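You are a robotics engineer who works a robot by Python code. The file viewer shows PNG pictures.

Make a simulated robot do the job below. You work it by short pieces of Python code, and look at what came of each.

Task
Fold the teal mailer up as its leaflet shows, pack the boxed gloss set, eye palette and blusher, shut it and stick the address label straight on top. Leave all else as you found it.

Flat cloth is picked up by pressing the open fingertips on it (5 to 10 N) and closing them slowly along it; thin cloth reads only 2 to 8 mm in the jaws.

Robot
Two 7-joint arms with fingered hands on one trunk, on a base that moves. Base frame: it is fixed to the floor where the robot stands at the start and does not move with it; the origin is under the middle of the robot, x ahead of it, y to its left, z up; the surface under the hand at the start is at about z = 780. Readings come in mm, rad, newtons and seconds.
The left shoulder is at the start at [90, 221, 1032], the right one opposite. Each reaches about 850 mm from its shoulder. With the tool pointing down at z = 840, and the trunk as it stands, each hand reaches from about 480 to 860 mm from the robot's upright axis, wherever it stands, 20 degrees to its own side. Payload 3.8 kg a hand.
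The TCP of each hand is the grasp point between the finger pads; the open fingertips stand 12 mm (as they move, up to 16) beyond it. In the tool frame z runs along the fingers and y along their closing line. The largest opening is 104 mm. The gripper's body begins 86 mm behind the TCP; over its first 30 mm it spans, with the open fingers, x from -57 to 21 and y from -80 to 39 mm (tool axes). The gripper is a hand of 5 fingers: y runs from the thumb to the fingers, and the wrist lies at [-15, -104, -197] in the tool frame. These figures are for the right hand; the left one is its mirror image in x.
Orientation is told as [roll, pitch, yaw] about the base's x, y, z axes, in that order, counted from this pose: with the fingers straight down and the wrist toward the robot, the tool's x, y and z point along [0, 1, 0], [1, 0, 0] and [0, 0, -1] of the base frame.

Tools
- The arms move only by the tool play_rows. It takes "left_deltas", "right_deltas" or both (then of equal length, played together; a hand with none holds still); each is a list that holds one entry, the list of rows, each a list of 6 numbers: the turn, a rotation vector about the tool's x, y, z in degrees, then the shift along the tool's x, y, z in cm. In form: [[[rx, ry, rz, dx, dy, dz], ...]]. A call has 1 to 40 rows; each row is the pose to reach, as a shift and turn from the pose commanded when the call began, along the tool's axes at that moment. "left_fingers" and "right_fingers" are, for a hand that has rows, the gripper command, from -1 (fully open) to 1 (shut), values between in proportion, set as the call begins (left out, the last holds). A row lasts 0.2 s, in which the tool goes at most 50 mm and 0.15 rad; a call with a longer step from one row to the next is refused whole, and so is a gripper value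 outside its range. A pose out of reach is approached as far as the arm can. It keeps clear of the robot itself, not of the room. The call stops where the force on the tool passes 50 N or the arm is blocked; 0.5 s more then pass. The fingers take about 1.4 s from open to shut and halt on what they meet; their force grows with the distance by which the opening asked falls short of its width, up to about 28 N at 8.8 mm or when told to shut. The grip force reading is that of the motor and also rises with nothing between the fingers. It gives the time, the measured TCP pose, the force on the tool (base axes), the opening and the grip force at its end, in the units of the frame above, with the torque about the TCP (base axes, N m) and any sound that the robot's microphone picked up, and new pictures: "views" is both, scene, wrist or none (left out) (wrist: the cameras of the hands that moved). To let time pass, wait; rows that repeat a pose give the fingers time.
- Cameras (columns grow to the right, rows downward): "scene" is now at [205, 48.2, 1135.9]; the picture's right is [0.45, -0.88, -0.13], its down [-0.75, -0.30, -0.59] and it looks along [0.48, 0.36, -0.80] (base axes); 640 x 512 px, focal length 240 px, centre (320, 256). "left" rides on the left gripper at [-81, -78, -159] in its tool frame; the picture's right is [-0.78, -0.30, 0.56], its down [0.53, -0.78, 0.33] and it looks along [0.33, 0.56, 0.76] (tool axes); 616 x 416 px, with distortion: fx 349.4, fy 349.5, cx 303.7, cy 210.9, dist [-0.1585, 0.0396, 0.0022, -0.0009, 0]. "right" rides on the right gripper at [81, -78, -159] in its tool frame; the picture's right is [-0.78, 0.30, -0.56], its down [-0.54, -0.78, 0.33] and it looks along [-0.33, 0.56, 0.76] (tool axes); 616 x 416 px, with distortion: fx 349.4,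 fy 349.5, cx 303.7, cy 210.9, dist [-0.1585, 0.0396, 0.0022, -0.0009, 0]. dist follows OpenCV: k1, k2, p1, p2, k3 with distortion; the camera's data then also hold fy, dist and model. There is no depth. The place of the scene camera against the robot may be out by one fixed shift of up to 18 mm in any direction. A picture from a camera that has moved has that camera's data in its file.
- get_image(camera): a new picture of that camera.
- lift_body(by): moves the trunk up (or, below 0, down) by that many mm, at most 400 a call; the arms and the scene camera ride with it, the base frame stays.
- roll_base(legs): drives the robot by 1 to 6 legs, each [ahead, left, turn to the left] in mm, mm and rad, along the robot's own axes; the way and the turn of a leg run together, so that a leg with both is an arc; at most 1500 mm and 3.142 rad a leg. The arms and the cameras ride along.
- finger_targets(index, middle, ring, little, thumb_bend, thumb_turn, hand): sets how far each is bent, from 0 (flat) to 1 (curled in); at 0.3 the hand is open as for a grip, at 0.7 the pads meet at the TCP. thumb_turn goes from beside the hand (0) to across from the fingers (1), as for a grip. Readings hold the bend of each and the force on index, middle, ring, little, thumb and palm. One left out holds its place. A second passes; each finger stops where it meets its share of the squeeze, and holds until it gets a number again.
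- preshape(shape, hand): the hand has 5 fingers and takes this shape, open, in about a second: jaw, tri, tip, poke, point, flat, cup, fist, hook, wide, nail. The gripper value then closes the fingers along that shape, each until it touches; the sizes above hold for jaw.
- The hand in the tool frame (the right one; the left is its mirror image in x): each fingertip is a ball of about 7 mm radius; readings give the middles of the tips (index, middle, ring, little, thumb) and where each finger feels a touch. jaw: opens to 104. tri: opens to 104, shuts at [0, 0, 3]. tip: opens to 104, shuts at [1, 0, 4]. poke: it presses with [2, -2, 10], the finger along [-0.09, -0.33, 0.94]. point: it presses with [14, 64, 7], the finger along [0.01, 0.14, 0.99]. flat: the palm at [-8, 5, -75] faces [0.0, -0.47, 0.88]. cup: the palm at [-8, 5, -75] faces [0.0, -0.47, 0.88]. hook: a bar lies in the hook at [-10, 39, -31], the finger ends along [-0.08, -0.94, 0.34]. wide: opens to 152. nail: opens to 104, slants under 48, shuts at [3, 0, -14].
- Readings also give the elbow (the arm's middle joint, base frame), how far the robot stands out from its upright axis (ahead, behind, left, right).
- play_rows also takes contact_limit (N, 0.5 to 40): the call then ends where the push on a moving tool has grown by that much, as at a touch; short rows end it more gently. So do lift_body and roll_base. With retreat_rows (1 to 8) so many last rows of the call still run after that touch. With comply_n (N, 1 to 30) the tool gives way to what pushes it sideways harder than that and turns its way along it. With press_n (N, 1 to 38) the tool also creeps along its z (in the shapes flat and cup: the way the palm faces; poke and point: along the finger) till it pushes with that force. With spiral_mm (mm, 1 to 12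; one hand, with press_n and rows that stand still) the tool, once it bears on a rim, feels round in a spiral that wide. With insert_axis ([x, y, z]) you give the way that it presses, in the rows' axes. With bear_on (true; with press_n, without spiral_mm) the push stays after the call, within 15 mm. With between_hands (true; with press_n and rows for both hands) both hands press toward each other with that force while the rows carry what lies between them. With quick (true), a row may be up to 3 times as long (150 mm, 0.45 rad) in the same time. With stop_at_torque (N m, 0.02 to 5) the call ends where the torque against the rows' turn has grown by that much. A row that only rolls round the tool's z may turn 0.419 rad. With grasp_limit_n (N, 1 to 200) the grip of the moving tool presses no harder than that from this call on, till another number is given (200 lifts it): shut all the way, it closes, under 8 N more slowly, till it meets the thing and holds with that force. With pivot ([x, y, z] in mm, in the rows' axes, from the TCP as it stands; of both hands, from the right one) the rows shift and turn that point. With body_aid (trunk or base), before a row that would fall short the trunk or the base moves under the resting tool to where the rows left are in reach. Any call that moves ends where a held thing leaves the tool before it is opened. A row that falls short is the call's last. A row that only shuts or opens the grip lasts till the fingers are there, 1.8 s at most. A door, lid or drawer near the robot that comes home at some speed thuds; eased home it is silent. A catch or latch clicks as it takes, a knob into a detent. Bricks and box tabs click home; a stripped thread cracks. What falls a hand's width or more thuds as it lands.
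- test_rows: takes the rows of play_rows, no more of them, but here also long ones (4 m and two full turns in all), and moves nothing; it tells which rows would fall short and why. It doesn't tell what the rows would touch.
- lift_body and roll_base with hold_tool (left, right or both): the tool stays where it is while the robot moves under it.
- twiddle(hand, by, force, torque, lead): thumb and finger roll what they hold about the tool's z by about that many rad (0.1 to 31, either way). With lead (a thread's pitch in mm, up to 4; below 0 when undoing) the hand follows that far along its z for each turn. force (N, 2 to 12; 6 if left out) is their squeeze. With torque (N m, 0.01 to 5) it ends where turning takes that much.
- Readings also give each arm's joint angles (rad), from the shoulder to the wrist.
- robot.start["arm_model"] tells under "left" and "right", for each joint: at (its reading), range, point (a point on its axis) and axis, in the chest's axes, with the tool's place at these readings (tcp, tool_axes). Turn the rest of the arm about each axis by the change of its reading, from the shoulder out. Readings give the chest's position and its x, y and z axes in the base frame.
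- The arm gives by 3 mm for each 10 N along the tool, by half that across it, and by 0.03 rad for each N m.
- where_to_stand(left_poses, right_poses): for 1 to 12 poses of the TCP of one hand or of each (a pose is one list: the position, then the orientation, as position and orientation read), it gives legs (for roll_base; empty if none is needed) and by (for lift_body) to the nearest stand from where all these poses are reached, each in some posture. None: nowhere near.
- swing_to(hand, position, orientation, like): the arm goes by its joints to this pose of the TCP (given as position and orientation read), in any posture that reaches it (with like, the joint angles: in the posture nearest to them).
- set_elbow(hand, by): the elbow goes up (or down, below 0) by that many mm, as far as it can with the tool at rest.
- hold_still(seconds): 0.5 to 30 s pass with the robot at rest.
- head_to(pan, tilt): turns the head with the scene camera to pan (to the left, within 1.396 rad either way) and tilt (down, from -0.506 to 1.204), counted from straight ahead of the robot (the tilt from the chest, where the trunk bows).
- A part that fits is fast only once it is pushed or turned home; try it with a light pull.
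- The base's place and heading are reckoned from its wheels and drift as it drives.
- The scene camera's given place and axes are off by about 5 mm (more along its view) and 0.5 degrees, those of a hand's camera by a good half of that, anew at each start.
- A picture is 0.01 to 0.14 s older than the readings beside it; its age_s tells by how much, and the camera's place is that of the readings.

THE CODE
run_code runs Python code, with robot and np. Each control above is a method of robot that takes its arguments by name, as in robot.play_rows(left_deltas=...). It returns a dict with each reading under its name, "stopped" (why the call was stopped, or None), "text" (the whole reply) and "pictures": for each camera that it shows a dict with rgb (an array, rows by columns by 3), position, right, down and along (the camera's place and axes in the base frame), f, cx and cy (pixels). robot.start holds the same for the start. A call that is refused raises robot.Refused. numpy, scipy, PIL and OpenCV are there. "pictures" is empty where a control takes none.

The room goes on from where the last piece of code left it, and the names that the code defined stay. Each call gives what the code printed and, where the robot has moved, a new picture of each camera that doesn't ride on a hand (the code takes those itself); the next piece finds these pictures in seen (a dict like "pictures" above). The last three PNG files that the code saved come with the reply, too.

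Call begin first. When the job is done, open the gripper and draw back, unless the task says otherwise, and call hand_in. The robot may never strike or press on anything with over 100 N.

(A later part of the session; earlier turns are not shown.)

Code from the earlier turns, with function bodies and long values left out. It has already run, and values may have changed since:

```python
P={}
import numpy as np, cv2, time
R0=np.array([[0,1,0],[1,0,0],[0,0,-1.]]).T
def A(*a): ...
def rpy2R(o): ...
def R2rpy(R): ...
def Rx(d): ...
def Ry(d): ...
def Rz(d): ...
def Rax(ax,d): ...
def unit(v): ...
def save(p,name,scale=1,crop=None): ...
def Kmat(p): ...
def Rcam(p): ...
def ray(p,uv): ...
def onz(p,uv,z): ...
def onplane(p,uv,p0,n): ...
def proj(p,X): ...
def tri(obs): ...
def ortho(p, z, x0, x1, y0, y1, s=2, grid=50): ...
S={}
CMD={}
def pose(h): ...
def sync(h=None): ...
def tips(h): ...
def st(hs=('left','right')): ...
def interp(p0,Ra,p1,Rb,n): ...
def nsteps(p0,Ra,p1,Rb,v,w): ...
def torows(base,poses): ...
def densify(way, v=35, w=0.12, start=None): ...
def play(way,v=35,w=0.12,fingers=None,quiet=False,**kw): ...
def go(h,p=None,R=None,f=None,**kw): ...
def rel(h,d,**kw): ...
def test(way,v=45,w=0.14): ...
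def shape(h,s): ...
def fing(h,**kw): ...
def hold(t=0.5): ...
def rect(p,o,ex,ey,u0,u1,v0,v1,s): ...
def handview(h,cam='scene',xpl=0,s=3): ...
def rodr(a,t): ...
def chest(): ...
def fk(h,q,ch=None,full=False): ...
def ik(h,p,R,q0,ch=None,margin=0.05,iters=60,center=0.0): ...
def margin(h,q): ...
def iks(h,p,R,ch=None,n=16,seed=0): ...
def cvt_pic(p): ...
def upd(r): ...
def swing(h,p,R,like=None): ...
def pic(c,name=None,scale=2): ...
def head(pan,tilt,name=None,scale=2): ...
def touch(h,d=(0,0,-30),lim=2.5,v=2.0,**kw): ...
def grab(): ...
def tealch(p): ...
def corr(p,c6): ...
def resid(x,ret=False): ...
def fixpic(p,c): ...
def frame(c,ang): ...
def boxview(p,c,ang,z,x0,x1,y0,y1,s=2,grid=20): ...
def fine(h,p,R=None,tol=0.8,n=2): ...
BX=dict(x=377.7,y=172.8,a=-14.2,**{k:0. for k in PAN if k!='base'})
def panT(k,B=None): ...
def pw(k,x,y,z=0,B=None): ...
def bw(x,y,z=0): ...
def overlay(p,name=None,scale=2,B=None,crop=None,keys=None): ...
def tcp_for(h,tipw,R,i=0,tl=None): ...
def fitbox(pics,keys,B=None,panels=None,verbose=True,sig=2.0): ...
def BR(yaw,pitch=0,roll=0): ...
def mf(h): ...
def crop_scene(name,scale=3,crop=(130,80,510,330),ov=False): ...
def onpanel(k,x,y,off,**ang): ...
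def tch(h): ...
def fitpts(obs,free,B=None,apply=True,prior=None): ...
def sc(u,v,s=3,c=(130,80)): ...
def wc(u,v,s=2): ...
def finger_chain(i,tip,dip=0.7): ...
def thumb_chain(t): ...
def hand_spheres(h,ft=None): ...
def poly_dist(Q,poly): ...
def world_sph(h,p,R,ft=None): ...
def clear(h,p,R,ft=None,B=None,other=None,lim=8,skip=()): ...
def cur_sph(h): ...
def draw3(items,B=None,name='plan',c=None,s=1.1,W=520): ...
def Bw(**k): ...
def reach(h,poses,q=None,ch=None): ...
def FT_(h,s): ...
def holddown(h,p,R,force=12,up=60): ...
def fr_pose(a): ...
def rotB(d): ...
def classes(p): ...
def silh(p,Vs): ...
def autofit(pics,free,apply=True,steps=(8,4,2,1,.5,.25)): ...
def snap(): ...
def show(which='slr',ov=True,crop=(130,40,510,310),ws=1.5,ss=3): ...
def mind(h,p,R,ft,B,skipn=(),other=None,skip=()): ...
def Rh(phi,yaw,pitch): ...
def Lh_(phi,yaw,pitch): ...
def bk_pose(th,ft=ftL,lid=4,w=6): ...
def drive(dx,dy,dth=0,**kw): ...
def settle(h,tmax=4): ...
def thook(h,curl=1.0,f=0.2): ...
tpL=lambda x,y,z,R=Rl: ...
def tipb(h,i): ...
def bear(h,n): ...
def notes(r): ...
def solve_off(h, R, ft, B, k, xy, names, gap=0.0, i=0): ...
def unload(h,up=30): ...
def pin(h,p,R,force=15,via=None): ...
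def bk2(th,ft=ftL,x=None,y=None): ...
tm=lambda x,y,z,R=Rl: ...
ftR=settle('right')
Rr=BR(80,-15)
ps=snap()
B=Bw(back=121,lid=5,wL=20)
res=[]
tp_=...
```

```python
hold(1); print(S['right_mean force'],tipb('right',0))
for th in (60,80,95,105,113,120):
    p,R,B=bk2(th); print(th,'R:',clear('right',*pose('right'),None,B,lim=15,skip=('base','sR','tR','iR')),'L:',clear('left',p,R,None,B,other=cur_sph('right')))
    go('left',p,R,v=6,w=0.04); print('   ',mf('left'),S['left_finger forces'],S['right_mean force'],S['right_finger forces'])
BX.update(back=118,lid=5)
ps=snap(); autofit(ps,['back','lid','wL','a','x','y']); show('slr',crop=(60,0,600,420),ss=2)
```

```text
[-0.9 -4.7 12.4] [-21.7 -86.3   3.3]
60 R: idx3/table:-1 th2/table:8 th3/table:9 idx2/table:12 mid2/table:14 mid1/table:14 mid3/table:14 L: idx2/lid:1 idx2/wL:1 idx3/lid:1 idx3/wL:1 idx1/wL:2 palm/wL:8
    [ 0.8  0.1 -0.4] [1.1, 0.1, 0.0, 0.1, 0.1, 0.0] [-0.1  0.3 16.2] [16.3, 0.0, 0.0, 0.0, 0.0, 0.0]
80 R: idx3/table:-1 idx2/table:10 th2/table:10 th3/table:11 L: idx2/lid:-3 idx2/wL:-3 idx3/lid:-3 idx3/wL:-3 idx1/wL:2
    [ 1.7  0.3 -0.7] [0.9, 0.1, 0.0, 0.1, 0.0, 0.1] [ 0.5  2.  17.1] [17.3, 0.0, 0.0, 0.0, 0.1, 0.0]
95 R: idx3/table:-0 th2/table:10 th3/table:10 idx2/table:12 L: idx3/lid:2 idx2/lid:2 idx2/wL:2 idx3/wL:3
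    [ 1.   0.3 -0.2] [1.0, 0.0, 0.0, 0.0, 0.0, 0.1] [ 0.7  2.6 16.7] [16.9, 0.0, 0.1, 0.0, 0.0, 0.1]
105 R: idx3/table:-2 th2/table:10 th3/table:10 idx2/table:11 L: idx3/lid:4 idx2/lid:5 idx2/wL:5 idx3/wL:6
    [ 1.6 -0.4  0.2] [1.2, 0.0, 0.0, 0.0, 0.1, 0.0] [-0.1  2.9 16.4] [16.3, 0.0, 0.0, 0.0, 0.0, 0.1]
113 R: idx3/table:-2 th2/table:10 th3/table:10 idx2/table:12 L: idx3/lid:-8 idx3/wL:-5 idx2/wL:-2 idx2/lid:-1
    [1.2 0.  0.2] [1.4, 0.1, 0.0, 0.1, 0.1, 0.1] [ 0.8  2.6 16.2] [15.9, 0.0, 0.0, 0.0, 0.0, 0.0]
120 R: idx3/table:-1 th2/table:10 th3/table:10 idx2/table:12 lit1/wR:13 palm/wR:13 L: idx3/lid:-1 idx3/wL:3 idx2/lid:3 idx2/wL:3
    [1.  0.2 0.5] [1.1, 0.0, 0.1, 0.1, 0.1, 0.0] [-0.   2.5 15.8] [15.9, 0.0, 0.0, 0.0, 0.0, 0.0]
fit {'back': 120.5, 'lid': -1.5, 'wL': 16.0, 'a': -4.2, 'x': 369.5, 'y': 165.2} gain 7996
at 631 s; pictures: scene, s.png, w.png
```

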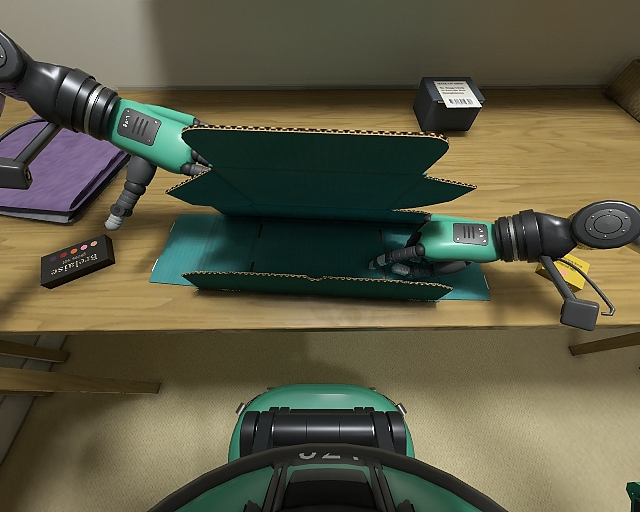

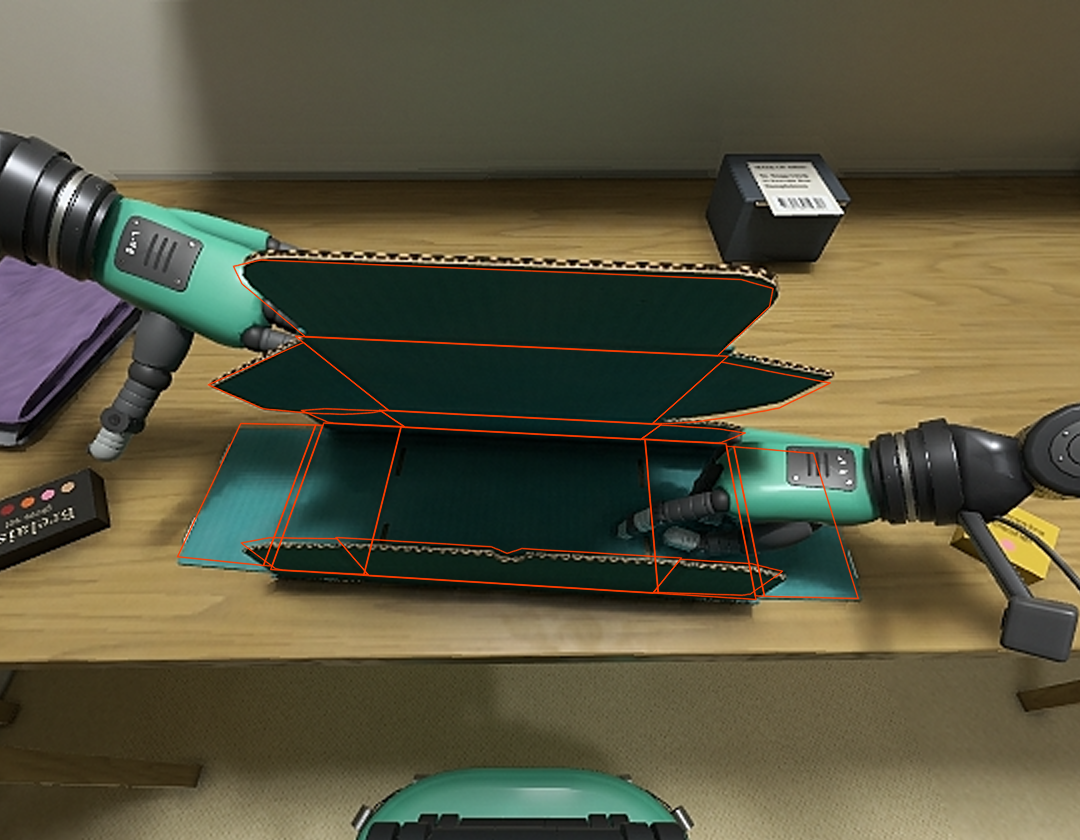

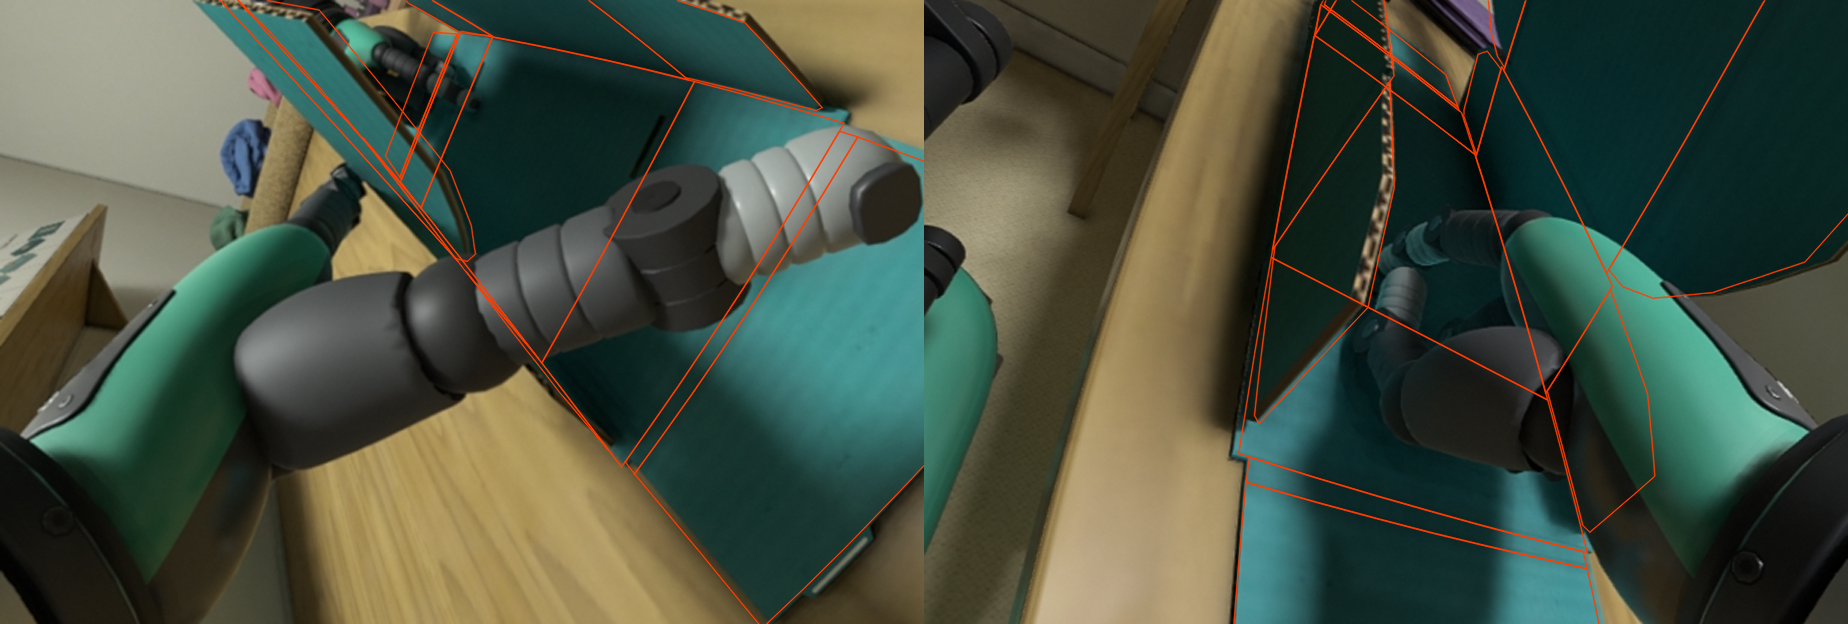

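```python
BX.update(x=367,y=163,a=-3.6)
for th in (108,98,90,82,72):
    p,R,B=bk2(th); go('left',p,R,v=6,w=0.04); print(th,mf('left'),S['left_finger forces'])
BX.update(back=84,lid=3,wL=17)
ps=snap(); autofit(ps,['back','lid','wL','a','x','y','flap']); show('slr',crop=(60,0,600,420),ss=2)
```

```text
108 [ 0.5 -0.   0.3] [0.7, 0.0, 0.1, 0.1, 0.0, 0.1]
98 [ 0.7  0.1 -0.1] [0.8, 0.0, 0.0, 0.1, 0.0, 0.0]
90 [-0.2 -0.   0.2] [0.3, 0.1, 0.0, 0.1, 0.0, 0.1]
82 [ 0.4 -0.2  0.2] [0.0, 0.1, 0.0, 0.0, 0.0, 0.0]
72 [ 0.1 -0.3 -0. ] [0.1, 0.1, 0.0, 0.0, 0.1, 0.0]
fit {'back': 84.0, 'lid': 3.0, 'wL': 19.8, 'a': -3.6, 'x': 367.2, 'y': 164.8, 'flap': 1.0} gain 410
at 640 s; pictures: scene, s.png, w.png
```

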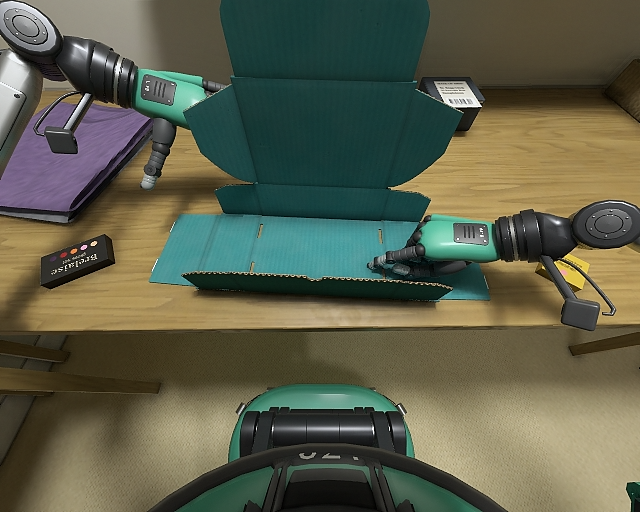

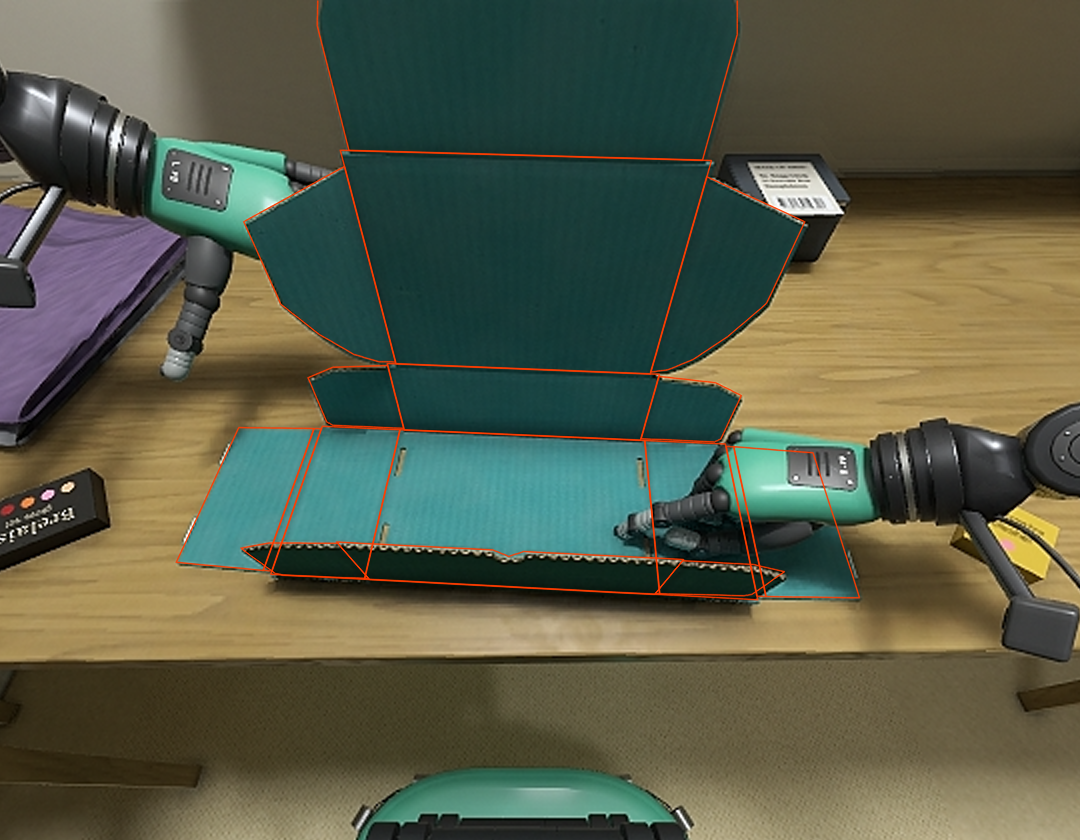

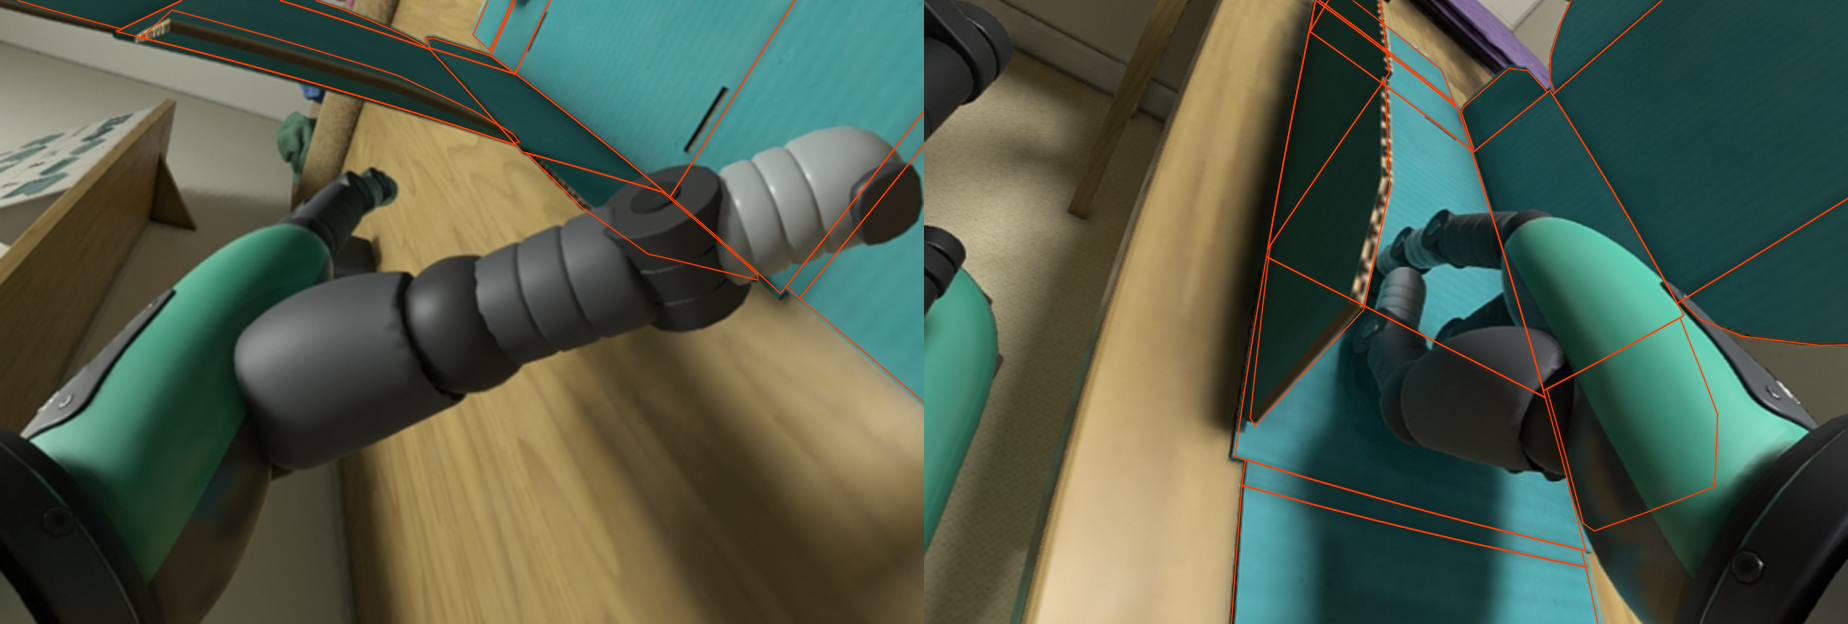

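```python
p,R=CMD['left']; go('left',p+Rz(BX['a'])@A(10,120,0),R)
Rl=BR(-90,-15)
go('left',bw(60,330,120),Rl); shape('left','point'); print(settle('left').tolist())
ftP={h:FT_(h,'point') for h in('left','right')}
def ear_pose(h,k,a,zc=30,yc=174):
    s=1 if h=='left' else -1; B=Bw(**{k:a}); sx=-1 if k[0]=='f' else 1
    yaw=np.interp(a,[0,60,130],[84,88,88]) if sx<0 else np.interp(a,[0,60,130],[95,88,78])
    R=BR(-s*yaw,-15); return tcp_for(h,pw(k,sx*(77+zc),s*yc,-9.8,B),R,tl=ftP[h][0]),R,B
for k in('beL','feL'):
    for a in(-12,0,30,60,90,110,127):
        p,R,B=ear_pose('left',k,a); 
        if k=='feL': B['beL']=90
        if a<0: B[k]=0
        print(k,a,clear('left',p,R,ftP['left'],B,lim=12,other=cur_sph('right')))
    print(reach('left',[ear_pose('left',k,a)[:2] for a in(-12,0,30,60,90,110,127)]))
```

```text
[[-13.4, 62.9, -0.7], [9.3, -7.0, -57.7], [24.8, -9.1, -62.0], [36.9, -10.5, -66.9], [-17.6, 31.3, -26.4]]
beL -12 
beL 0 idx2/beL:-0 idx3/beL:0 idx1/beL:6
beL 30 idx3/beL:0 idx2/beL:3 idx1/beL:12
beL 60 idx3/beL:0 idx2/beL:5
beL 90 idx3/beL:0 idx2/beL:7
beL 110 idx3/beL:0 idx2/beL:7 lit1/wL:12
beL 127 lit1/wL:-1 idx3/beL:0 palm/wL:1 idx2/beL:6 ring1/wL:9
('0.42 0.45 0.55 0.67 0.51 0.44 0.41', [0.59, 1.08, -0.34, 2.1, 1.82, -1.16, -0.84])
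feL -12 idx2/feL:10 idx1/feL:11 idx3/feL:12
feL 0 idx2/feL:-2 idx3/feL:-1 idx1/feL:4
feL 30 idx3/feL:0 idx2/feL:2 idx1/feL:10
feL 60 idx3/feL:0 idx2/feL:5
feL 90 idx3/feL:0 idx2/feL:6
feL 110 idx3/feL:0 idx2/feL:7
feL 127 idx3/feL:0 idx2/feL:6 mid1/beL:11 mid2/beL:11
('0.21 0.26 0.37 0.44 0.43 0.40 0.36', [1.03, 1.36, -0.9, 2.15, 2.15, -1.0, -1.11])
at 645 s; pictures: scene
```

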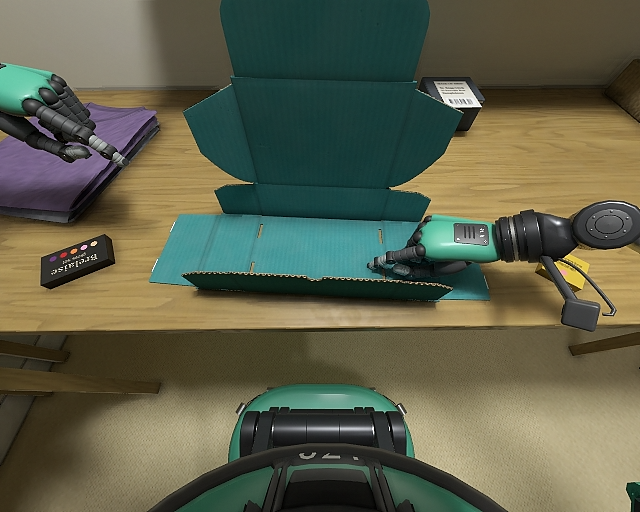

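```python
def ear_pose(h,k,a,zc=28,yc=174):
    s=1 if h=='left' else -1; B=Bw(**{k:a}); sx=-1 if k[0]=='f' else 1
    yaw=np.interp(a,[0,60,130],[80,86,88]) if sx<0 else np.interp(a,[0,60,130],[98,86,66])
    R=BR(-s*yaw,-15); return tcp_for(h,pw(k,sx*(77+zc),s*yc,-9.8,B),R,tl=ftP[h][0]),R,B
def do_ear(h,k,amax=127):
    s=1 if h=='left' else -1
    p,R,_=ear_pose(h,k,-14); out=Rz(BX['a'])@A(0,s*45,20)
    play({h:[(p+out+A(0,0,30),R),(p+out*0.3,R)]}); fine(h,p,R)
    for a in(20,50,80,105,amax):
        aa=np.linspace(a-(34 if a==20 else 25),a,4)[1:]
        r=play({h:[ear_pose(h,k,x)[:2] for x in aa]},v=6,w=0.05); print(k,a,mf(h),S[h+'_finger forces'])
    play({h:[ear_pose(h,k,x)[:2] for x in (110,95,80)]},v=8,w=0.05); print(mf(h),S[h+'_finger forces'])
    go(h,CMD[h][0]+Rz(BX['a'])@A(0,s*95,15),CMD[h][1]); BX[k]=90
for a in(110,127): print(clear('left',*ear_pose('left','beL',a)[:2],ftP['left'],ear_pose('left','beL',a)[2],lim=14))
do_ear('left','beL')
ps=snap(); show('sl',crop=(100,100,500,340),ss=2.5)
```

```text
idx3/beL:0 idx2/beL:7
idx3/beL:0 idx2/beL:7
  !! left off by 3.4 mm 0.008 rad
beL 20 [ 1.1 -0.5 -0.1] [0.8, 0.0, 0.1, 0.0, 0.0, 0.0]
beL 50 [0.7 1.1 0. ] [1.0, 0.1, 0.0, 0.0, 0.1, 0.1]
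beL 80 [ 0.1  0.4 -0.1] [0.6, 0.0, 0.0, 0.0, 0.0, 0.1]
beL 105 [0.6 1.2 0.1] [0.8, 0.0, 0.1, 0.0, 0.0, 0.0]
beL 127 [-0.6  0.6 -0.6] [0.9, 0.1, 0.0, 0.1, 0.0, 0.0]
[ 0.  -0.  -0.3] [0.0, 0.1, 0.0, 0.0, 0.0, 0.0]
at 663 s; pictures: scene, s.png, w.png
```

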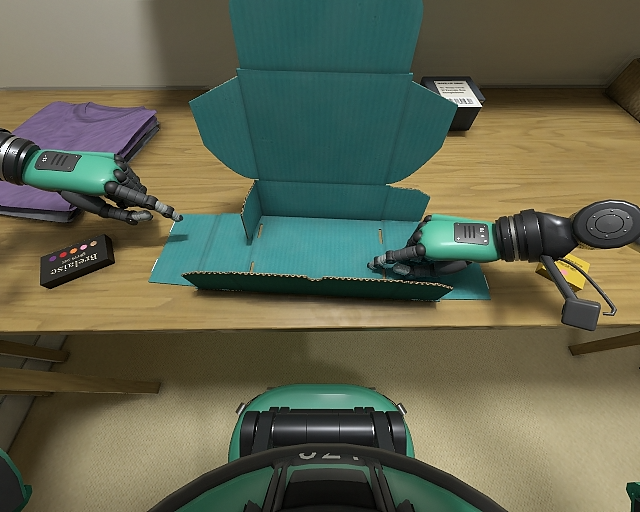

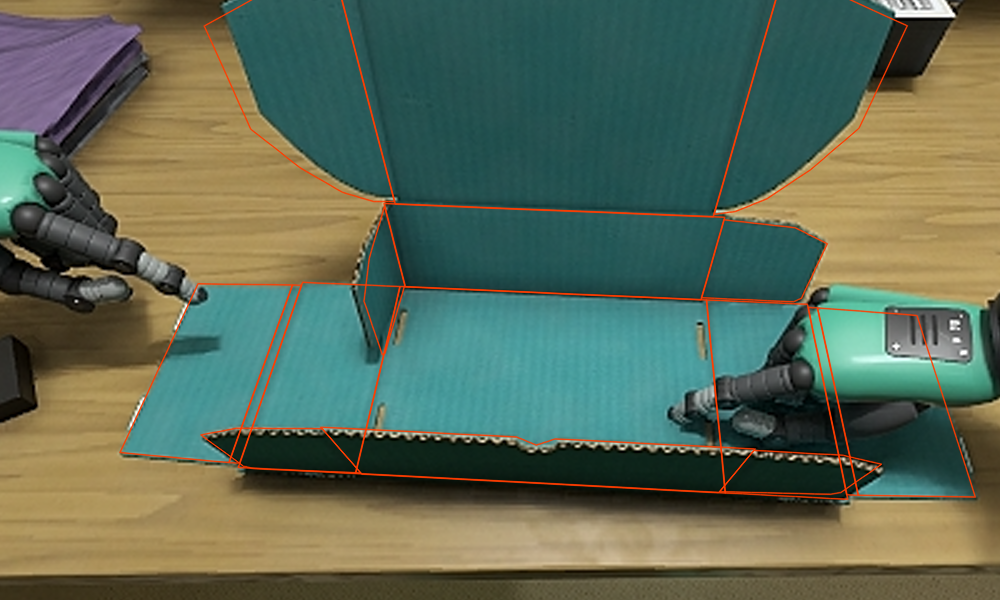

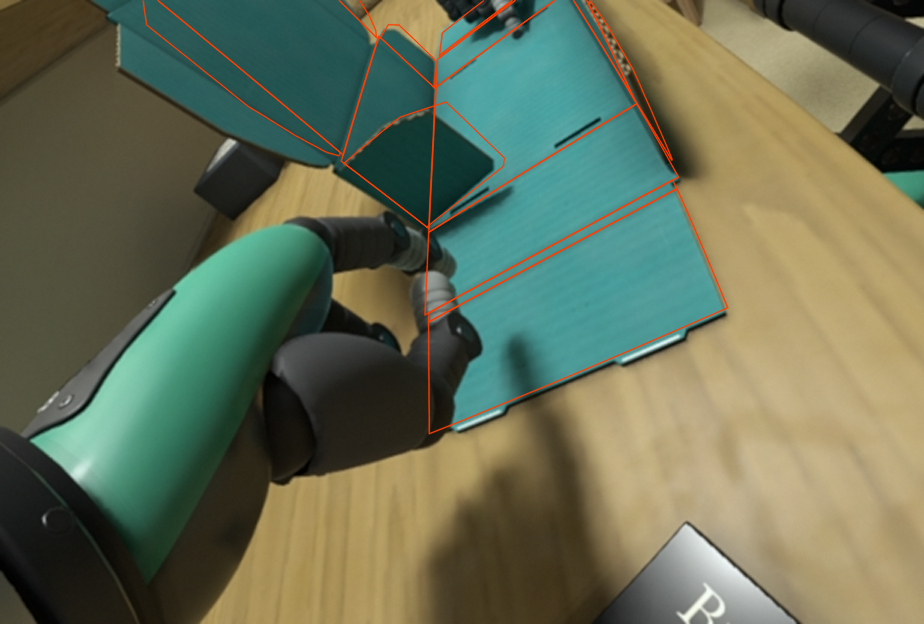

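```python
BX['beL']=83; autofit(ps,['back','lid','wL','a','x','y']); 
fitpts([(P['wl'],'beL',(83,185.5,-2),wc(493,163,1.5)),(P['wl'],'beL',(134,185.5,-2),wc(431,110,1.5))],['beL'])
do_ear('left','feL',131)
ps=snap(); BX['feL']=88; autofit(ps,['back','lid','wL']); show('sl',crop=(100,100,500,340),ss=2.5)
```

```text
fit {'back': 78.2, 'lid': 3.2, 'wL': 17.5, 'a': -3.8, 'x': 368.2, 'y': 165.2} gain 7277
{'beL': 83.8} res [ 0.4 -0.7 -3.4  0.5]
feL 20 [-1.  -0.  -0.2] [0.8, 0.0, 0.1, 0.0, 0.1, 0.0]
feL 50 [-0.8  0.9  0. ] [1.0, 0.0, 0.0, 0.1, 0.0, 0.1]
feL 80 [-0.8  0.4  0.2] [0.9, 0.1, 0.1, 0.1, 0.1, 0.0]
feL 105 [ 0.5  1.  -0.2] [0.8, 0.0, 0.1, 0.0, 0.0, 0.0]
feL 131 [0.7 1.2 0.1] [0.8, 0.0, 0.1, 0.0, 0.0, 0.0]
[-0.1  0.2 -0.1] [0.1, 0.1, 0.0, 0.1, 0.1, 0.1]
fit {'back': 79.0, 'lid': 1.8, 'wL': 19.0} gain 316
at 682 s; pictures: scene, s.png, w.png
```

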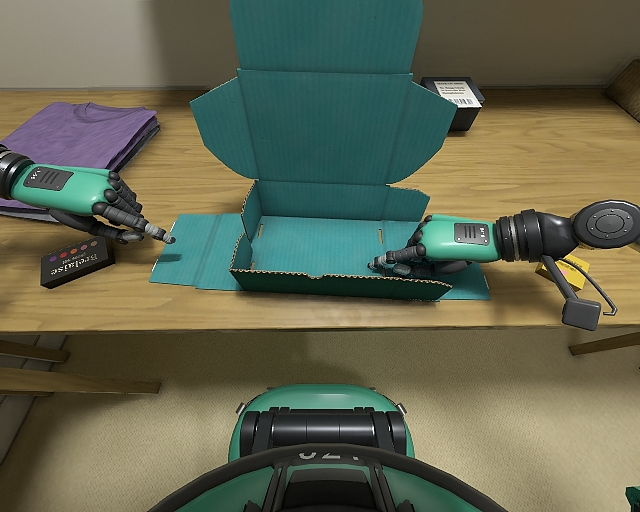

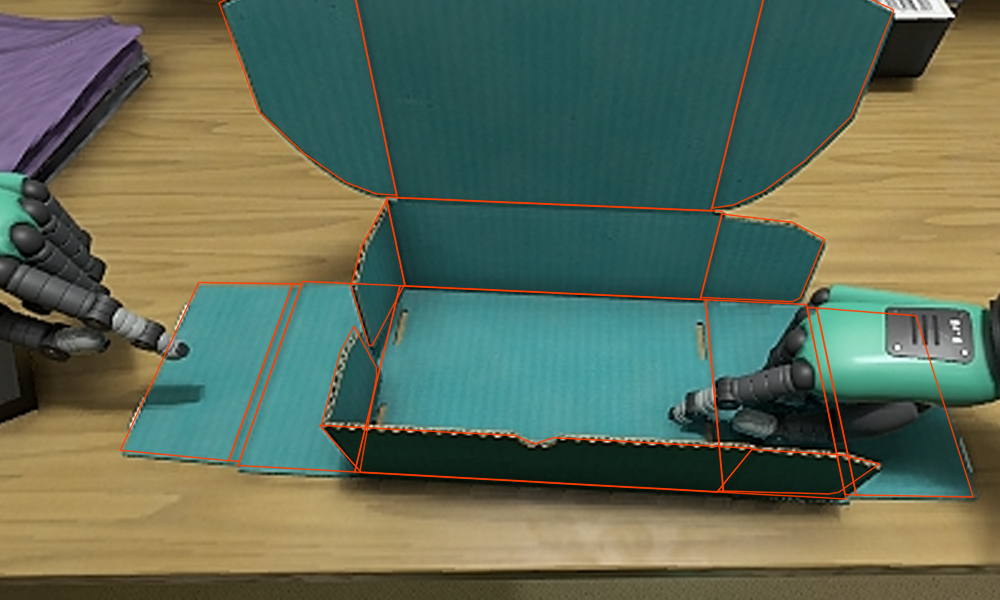

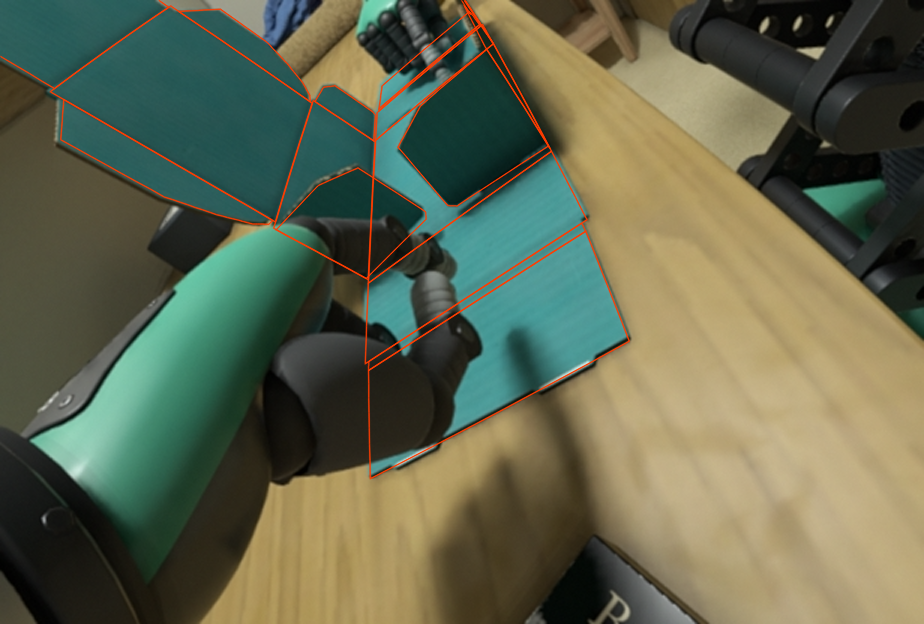

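```python
rel('left',(0,20,110)); shape('left','jaw'); go('left',f=-1); settle('left')
Rl=BR(-88,-1.5); tpl=bw(-8,28,9)
print(clear('left',tpl,Rl,FT_('left','jaw'),lim=15,skip=('base',),other=cur_sph('right')))
pin('left',tpl,Rl,15,via=[bw(-8,150,160),bw(-8,28,150)])
unload('right',25); go('right',CMD['right'][0]+Rz(BX['a'])@A(0,-130,20),None)
shape('right','point'); print(settle('right').tolist()); print(mf('left'))
ps=snap(); autofit(ps,['back','a','x','y'])
for k in('beR','feR'):
    for a in(-14,0,60,110,131):
        p,R,B=ear_pose('right',k,a)
        if k=='feR': B['beR']=88
        if a<0: B[k]=0
        print(k,a,clear('right',p,R,ftP['right'],B,lim=12,other=cur_sph('left')))
    print(reach('right',[ear_pose('right',k,a)[:2] for a in(-14,0,30,60,90,110,131)]))
```

```text
th3/table:1 mid3/table:2 idx3/table:3 ring3/table:6
  !! left off by 3.5 mm 0.004 rad
left bears [-1.1  5.8 16.1] [0.0, 9.8, 0.0, 0.0, 6.1, 0.1]
  !! right off by 5.9 mm 0.010 rad
  !! right off by 3.5 mm 0.004 rad
[[13.0, 62.5, 0.1], [-10.0, -6.9, -56.5], [-25.7, -10.8, -62.1], [-36.8, -11.1, -67.3], [15.8, 31.1, -26.8]]
[-0.8  4.  15.2]
fit {'back': 79.0, 'a': -3.6, 'x': 368.2, 'y': 165.2} gain 45
beR -14 
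beR 0 idx2/beR:-1 idx3/beR:-0 idx1/beR:4
beR 60 idx3/beR:0 idx2/beR:5
beR 110 idx3/beR:0 idx2/beR:7
beR 131 idx3/beR:0 idx2/beR:8 idx3/other:ring2:33
('0.61 0.63 0.68 0.49 0.29 0.19 0.13', [0.67, 1.45, -0.57, 2.38, 1.65, -0.65, -0.38])
feR -14 
feR 0 idx2/feR:-1 idx3/feR:-0 idx1/feR:4
feR 60 idx3/feR:0 idx2/feR:5
feR 110 idx3/feR:0 idx2/feR:7
feR 131 idx3/feR:0 idx2/feR:6 ring1/beR:9 ring2/beR:9 mid1/beR:10 mid2/beR:10
('0.05(X9) 0.05 0.17 0.26 0.28 0.26 0.23', [1.24, 1.45, -1.15, 2.29, 2.1, -0.81, -0.97])
at 702 s; pictures: scene
```

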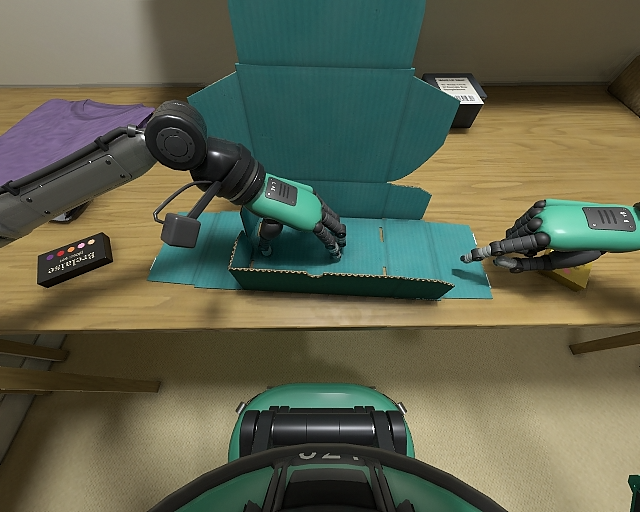

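```python
unload('left',25); rel('left',(0,0,110)); rel('right',(0,0,110))
play({'left':[(A(420,380,960),Rz(-65)@R0)],'right':[(A(420,-90,960),Rz(65)@R0)]})
drive(-100,0); head(0,0.62)
ps=snap(); autofit(ps,['back','a','x','y']); 
Rl=BR(-88,-1.5); tpl=bw(-8,28,9)
pin('left',tpl,Rl,15,via=[bw(-8,150,160),bw(-8,28,150)])
for k in('beR','feR'): print(reach('right',[ear_pose('right',k,a)[:2] for a in(-14,0,30,60,90,110,131)]))
go('right',bw(60,-320,120),BR(90,-15))
do_ear('right','beR',132)
ps=snap(); show('sr',crop=(100,100,500,340),ss=2.5)
```

```text
!! left off by 6.5 mm 0.008 rad
  !! right off by 3.4 mm 0.005 rad
base [-141.7  164.3    0. ] 0.277 None
fit {'back': 75.0, 'a': -3.5, 'x': 366.5, 'y': 163.5} gain 3228
  !! left off by 4.1 mm 0.001 rad
left bears [-0.   3.3 16.4] [0.0, 8.2, 0.0, 0.0, 8.8, 0.0]
('0.42 0.41 0.55 0.69 0.70 0.59 0.53', [0.86, 1.02, -0.61, 1.99, 1.57, -0.96, -0.5])
('0.32 0.37 0.52 0.64 0.68 0.67 0.63', [0.96, 1.02, -0.72, 1.88, 1.88, -1.14, -0.94])
  !! right off by 3.6 mm 0.008 rad
beR 20 [ 1.1 -0.6  0.2] [0.6, 0.1, 0.0, 0.1, 0.0, 0.0]
beR 50 [ 0.2 -0.8 -0.5] [1.0, 0.1, 0.0, 0.0, 0.1, 0.0]
beR 80 [-0.1 -0.7  0.1] [0.8, 0.1, 0.0, 0.1, 0.0, 0.0]
beR 105 [-0.4 -0.5 -0.1] [0.9, 0.1, 0.0, 0.1, 0.1, 0.0]
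beR 132 [-0.3 -0.9  0. ] [0.9, 0.1, 0.1, 0.1, 0.0, 0.1]
[-0.1 -0.2 -0.1] [0.0, 0.0, 0.0, 0.1, 0.1, 0.0]
at 746 s; pictures: scene, s.png, w.png
```

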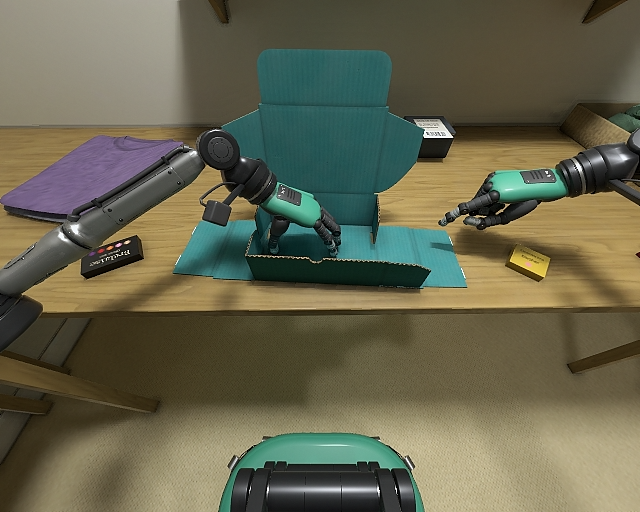

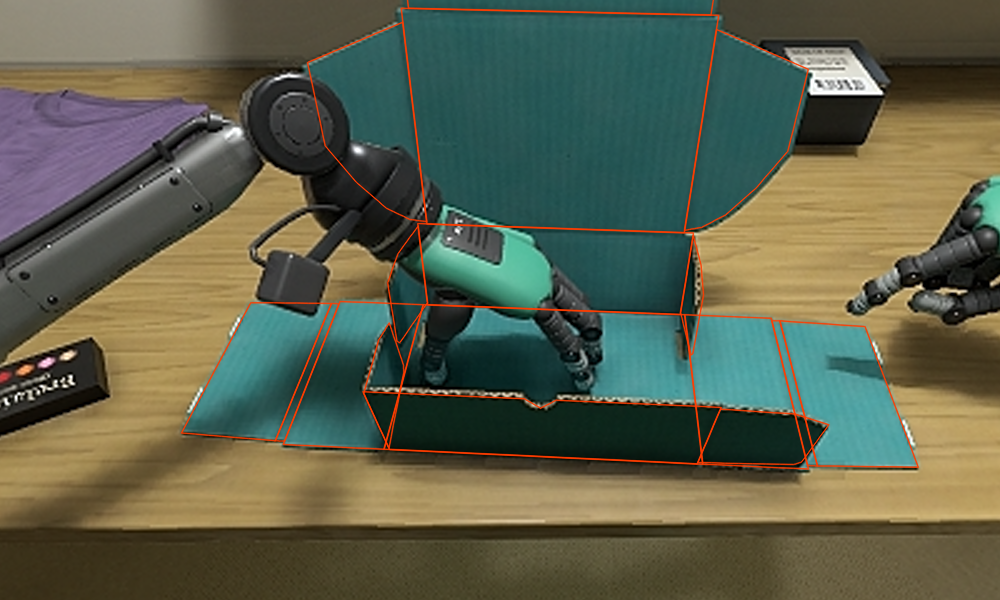

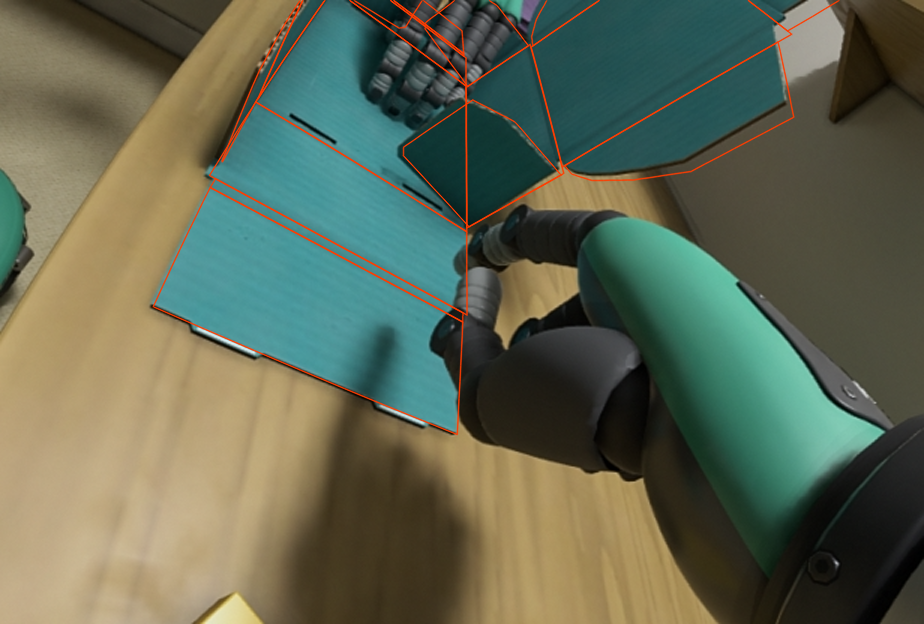

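```python
go('right',bw(-60,-330,70),BR(85,-15))
do_ear('right','feR',131)
ps=snap(); BX['feR']=88; autofit(ps,['back','lid','a','x','y']); show('sr',crop=(130,130,500,330),ss=3)
```

```text
feR 20 [-1.1  0.1 -0.2] [1.0, 0.1, 0.0, 0.1, 0.0, 0.0]
feR 50 [-0.9 -0.5 -0.4] [0.8, 0.0, 0.0, 0.1, 0.1, 0.0]
feR 80 [-0.4 -0.8  0. ] [0.6, 0.0, 0.1, 0.0, 0.1, 0.0]
feR 105 [ 0.1 -0.6  0.4] [0.8, 0.0, 0.0, 0.0, 0.1, 0.0]
feR 131 [ 0.4 -0.9 -0. ] [0.9, 0.0, 0.0, 0.1, 0.1, 0.0]
[ 0.2 -0.1  0.1] [0.0, 0.0, 0.0, 0.1, 0.0, 0.0]
fit {'back': 75.0, 'lid': 7.2, 'a': -3.7, 'x': 368.0, 'y': 165.5} gain 3322
at 770 s; pictures: scene, s.png, w.png
```

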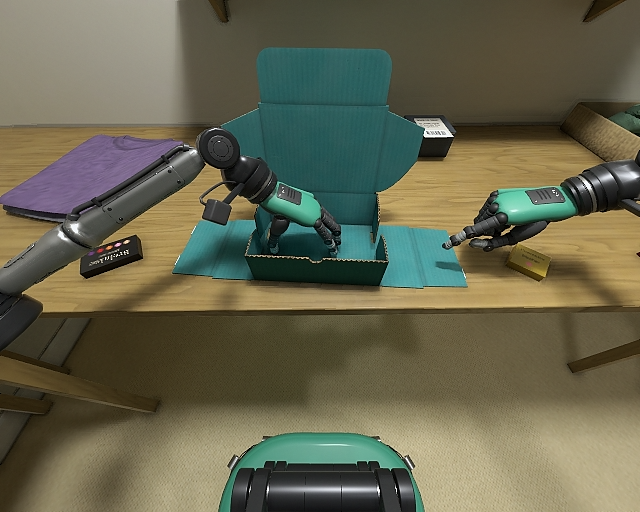

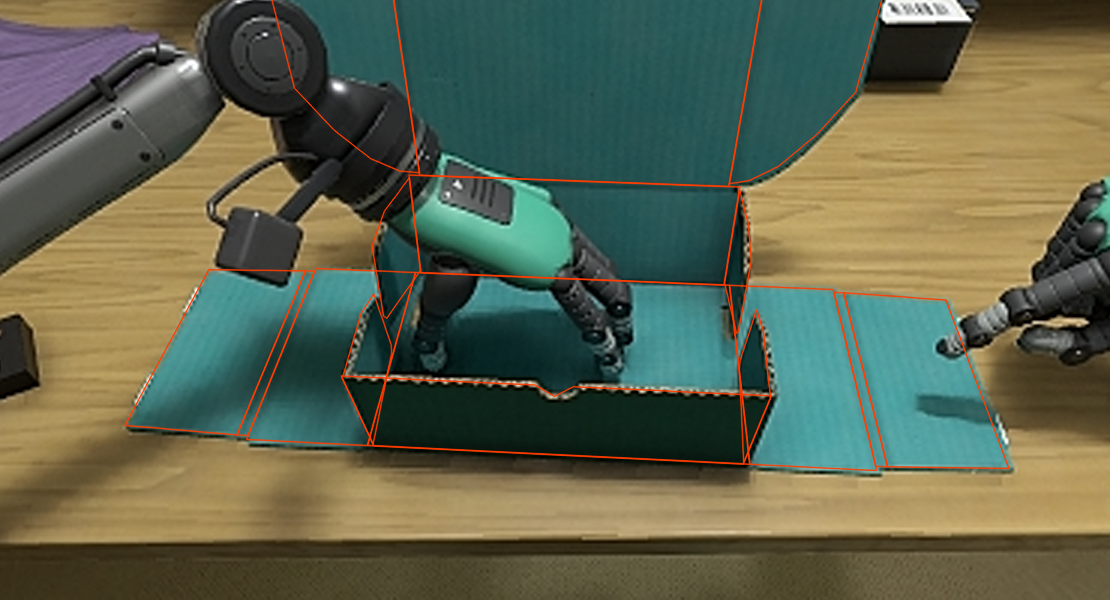

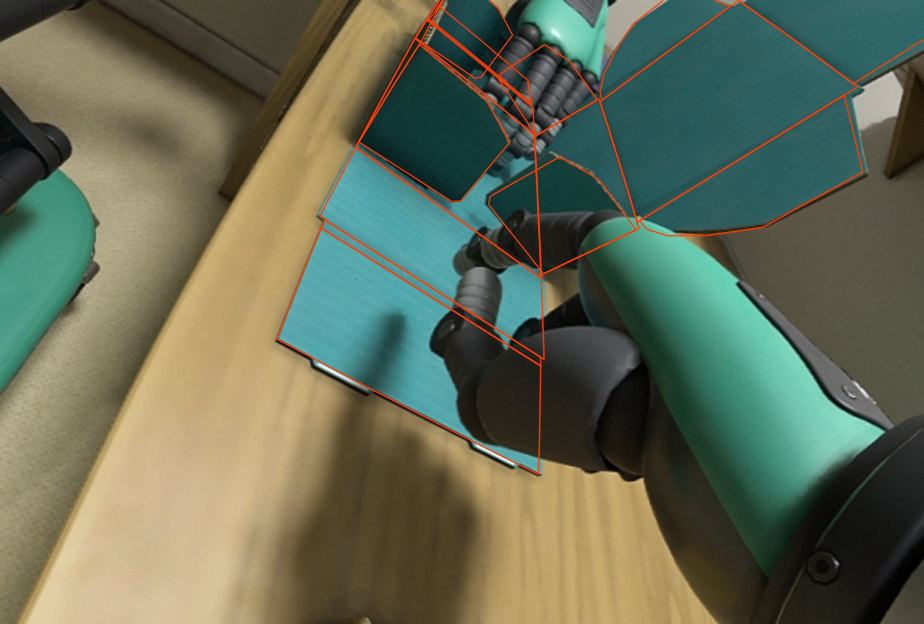

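```python
BX.update(back=77,lid=3.5,beR=91,feR=87,beL=84,feL=88)
rel('right',(0,-20,90)); go('right',bw(0,-330,130),BR(90,0)); thook('right')
unload('left',20); go('left',f=-0.15); print(settle('left').tolist())
Rl=BR(-88,-2.5); tpl=bw(-8,52,10)
print(clear('left',tpl,Rl,None,lim=15,skip=('base',)))
pin('left',tpl,Rl,20)
def nail_start(h,k,y0,x0=0):
    s=1 if h=='left' else -1; R=BR(-s*90,8); ft=FT_(h,'thookc')[4]
    tp=lambda y,z: tcp_for(h,bw(x0,s*y,z),R,tl=ft)
    play({h:[(tp(y0+17,60),R),(tp(y0+17,16),R)]}); fine(h,tp(y0+17,14),R)
    touch(h,(0,0,-18),lim=2.5); rel(h,(0,0,-1.0),v=1); print(mf(h),tch(h),tipb(h,4))
nail_start('right','iR',271.5)
bear('left',20)
dR=Rz(BX['a'])@A(0,1,0)
for i in range(10):
    rel('right',dR*2.2,v=1.5,quiet=True); F=mf('right'); print(i,F,tipb('right',4),S['left_mean force'])
    if abs(F[1])>7: break
ps=snap(); show('r',ws=2)
```

```text
[[5.3, -5.8, -58.2], [-9.0, -7.7, -58.3], [-25.6, -9.9, -63.0], [-36.6, -10.7, -67.1], [0.8, -28.8, -14.9]]
  !! left off by 8.9 mm 0.009 rad
[[-6.2, 35.8, 3.0], [9.8, 37.2, 3.7], [27.3, 38.4, 0.1], [43.3, 40.0, -11.8], [-0.1, -38.2, 3.3]]
th3/table:1 mid3/table:4 idx3/table:4 ring3/table:7 th1/feL:12 th2/feL:15
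left bears [-0.4 -0.3 19.9] [0.1, 0.0, 0.1, 0.0, 20.1, 0.0]
  !! right off by 3.7 mm 0.008 rad
[ 0.9 -0.4  2.3] [None, None, None, None, [-2.6, -22.3, -7.5]] [  -2.4 -289.     5.3]
left bears [-0.2  1.3 19.5] [0.0, 0.0, 0.1, 0.0, 19.1, 0.0]
0 [-0.8 -1.9  4.3] [  -1.6 -287.7    5. ] [ 0.   0.4 19. ]
1 [ 0.4 -1.9  4.1] [  -1.5 -285.5    4.3] [ 0.4  0.6 18.8]
2 [-0.3 -0.8  2.1] [  -2.3 -281.7    5.1] [ 0.6  0.6 20.1]
3 [-0.2 -1.4  3.7] [  -1.8 -281.3    4.8] [ 0.8  0.3 19.2]
4 [-1.1 -0.7  3.6] [  -1.3 -278.5    4.1] [ 0.7  0.5 19.1]
5 [-0.4 -2.4  4.2] [  -1.9 -276.4    5.2] [ 0.5  0.4 19. ]
6 [-0.8 -5.2  6.2] [  -1.8 -276.8    5.9] [ 0.7  0.5 19.2]
7 [-0.7 -8.2  6.6] [  -3.1 -276.3    3.8] [ 0.3  1.2 19.1]
at 808 s; pictures: scene, w.png
```

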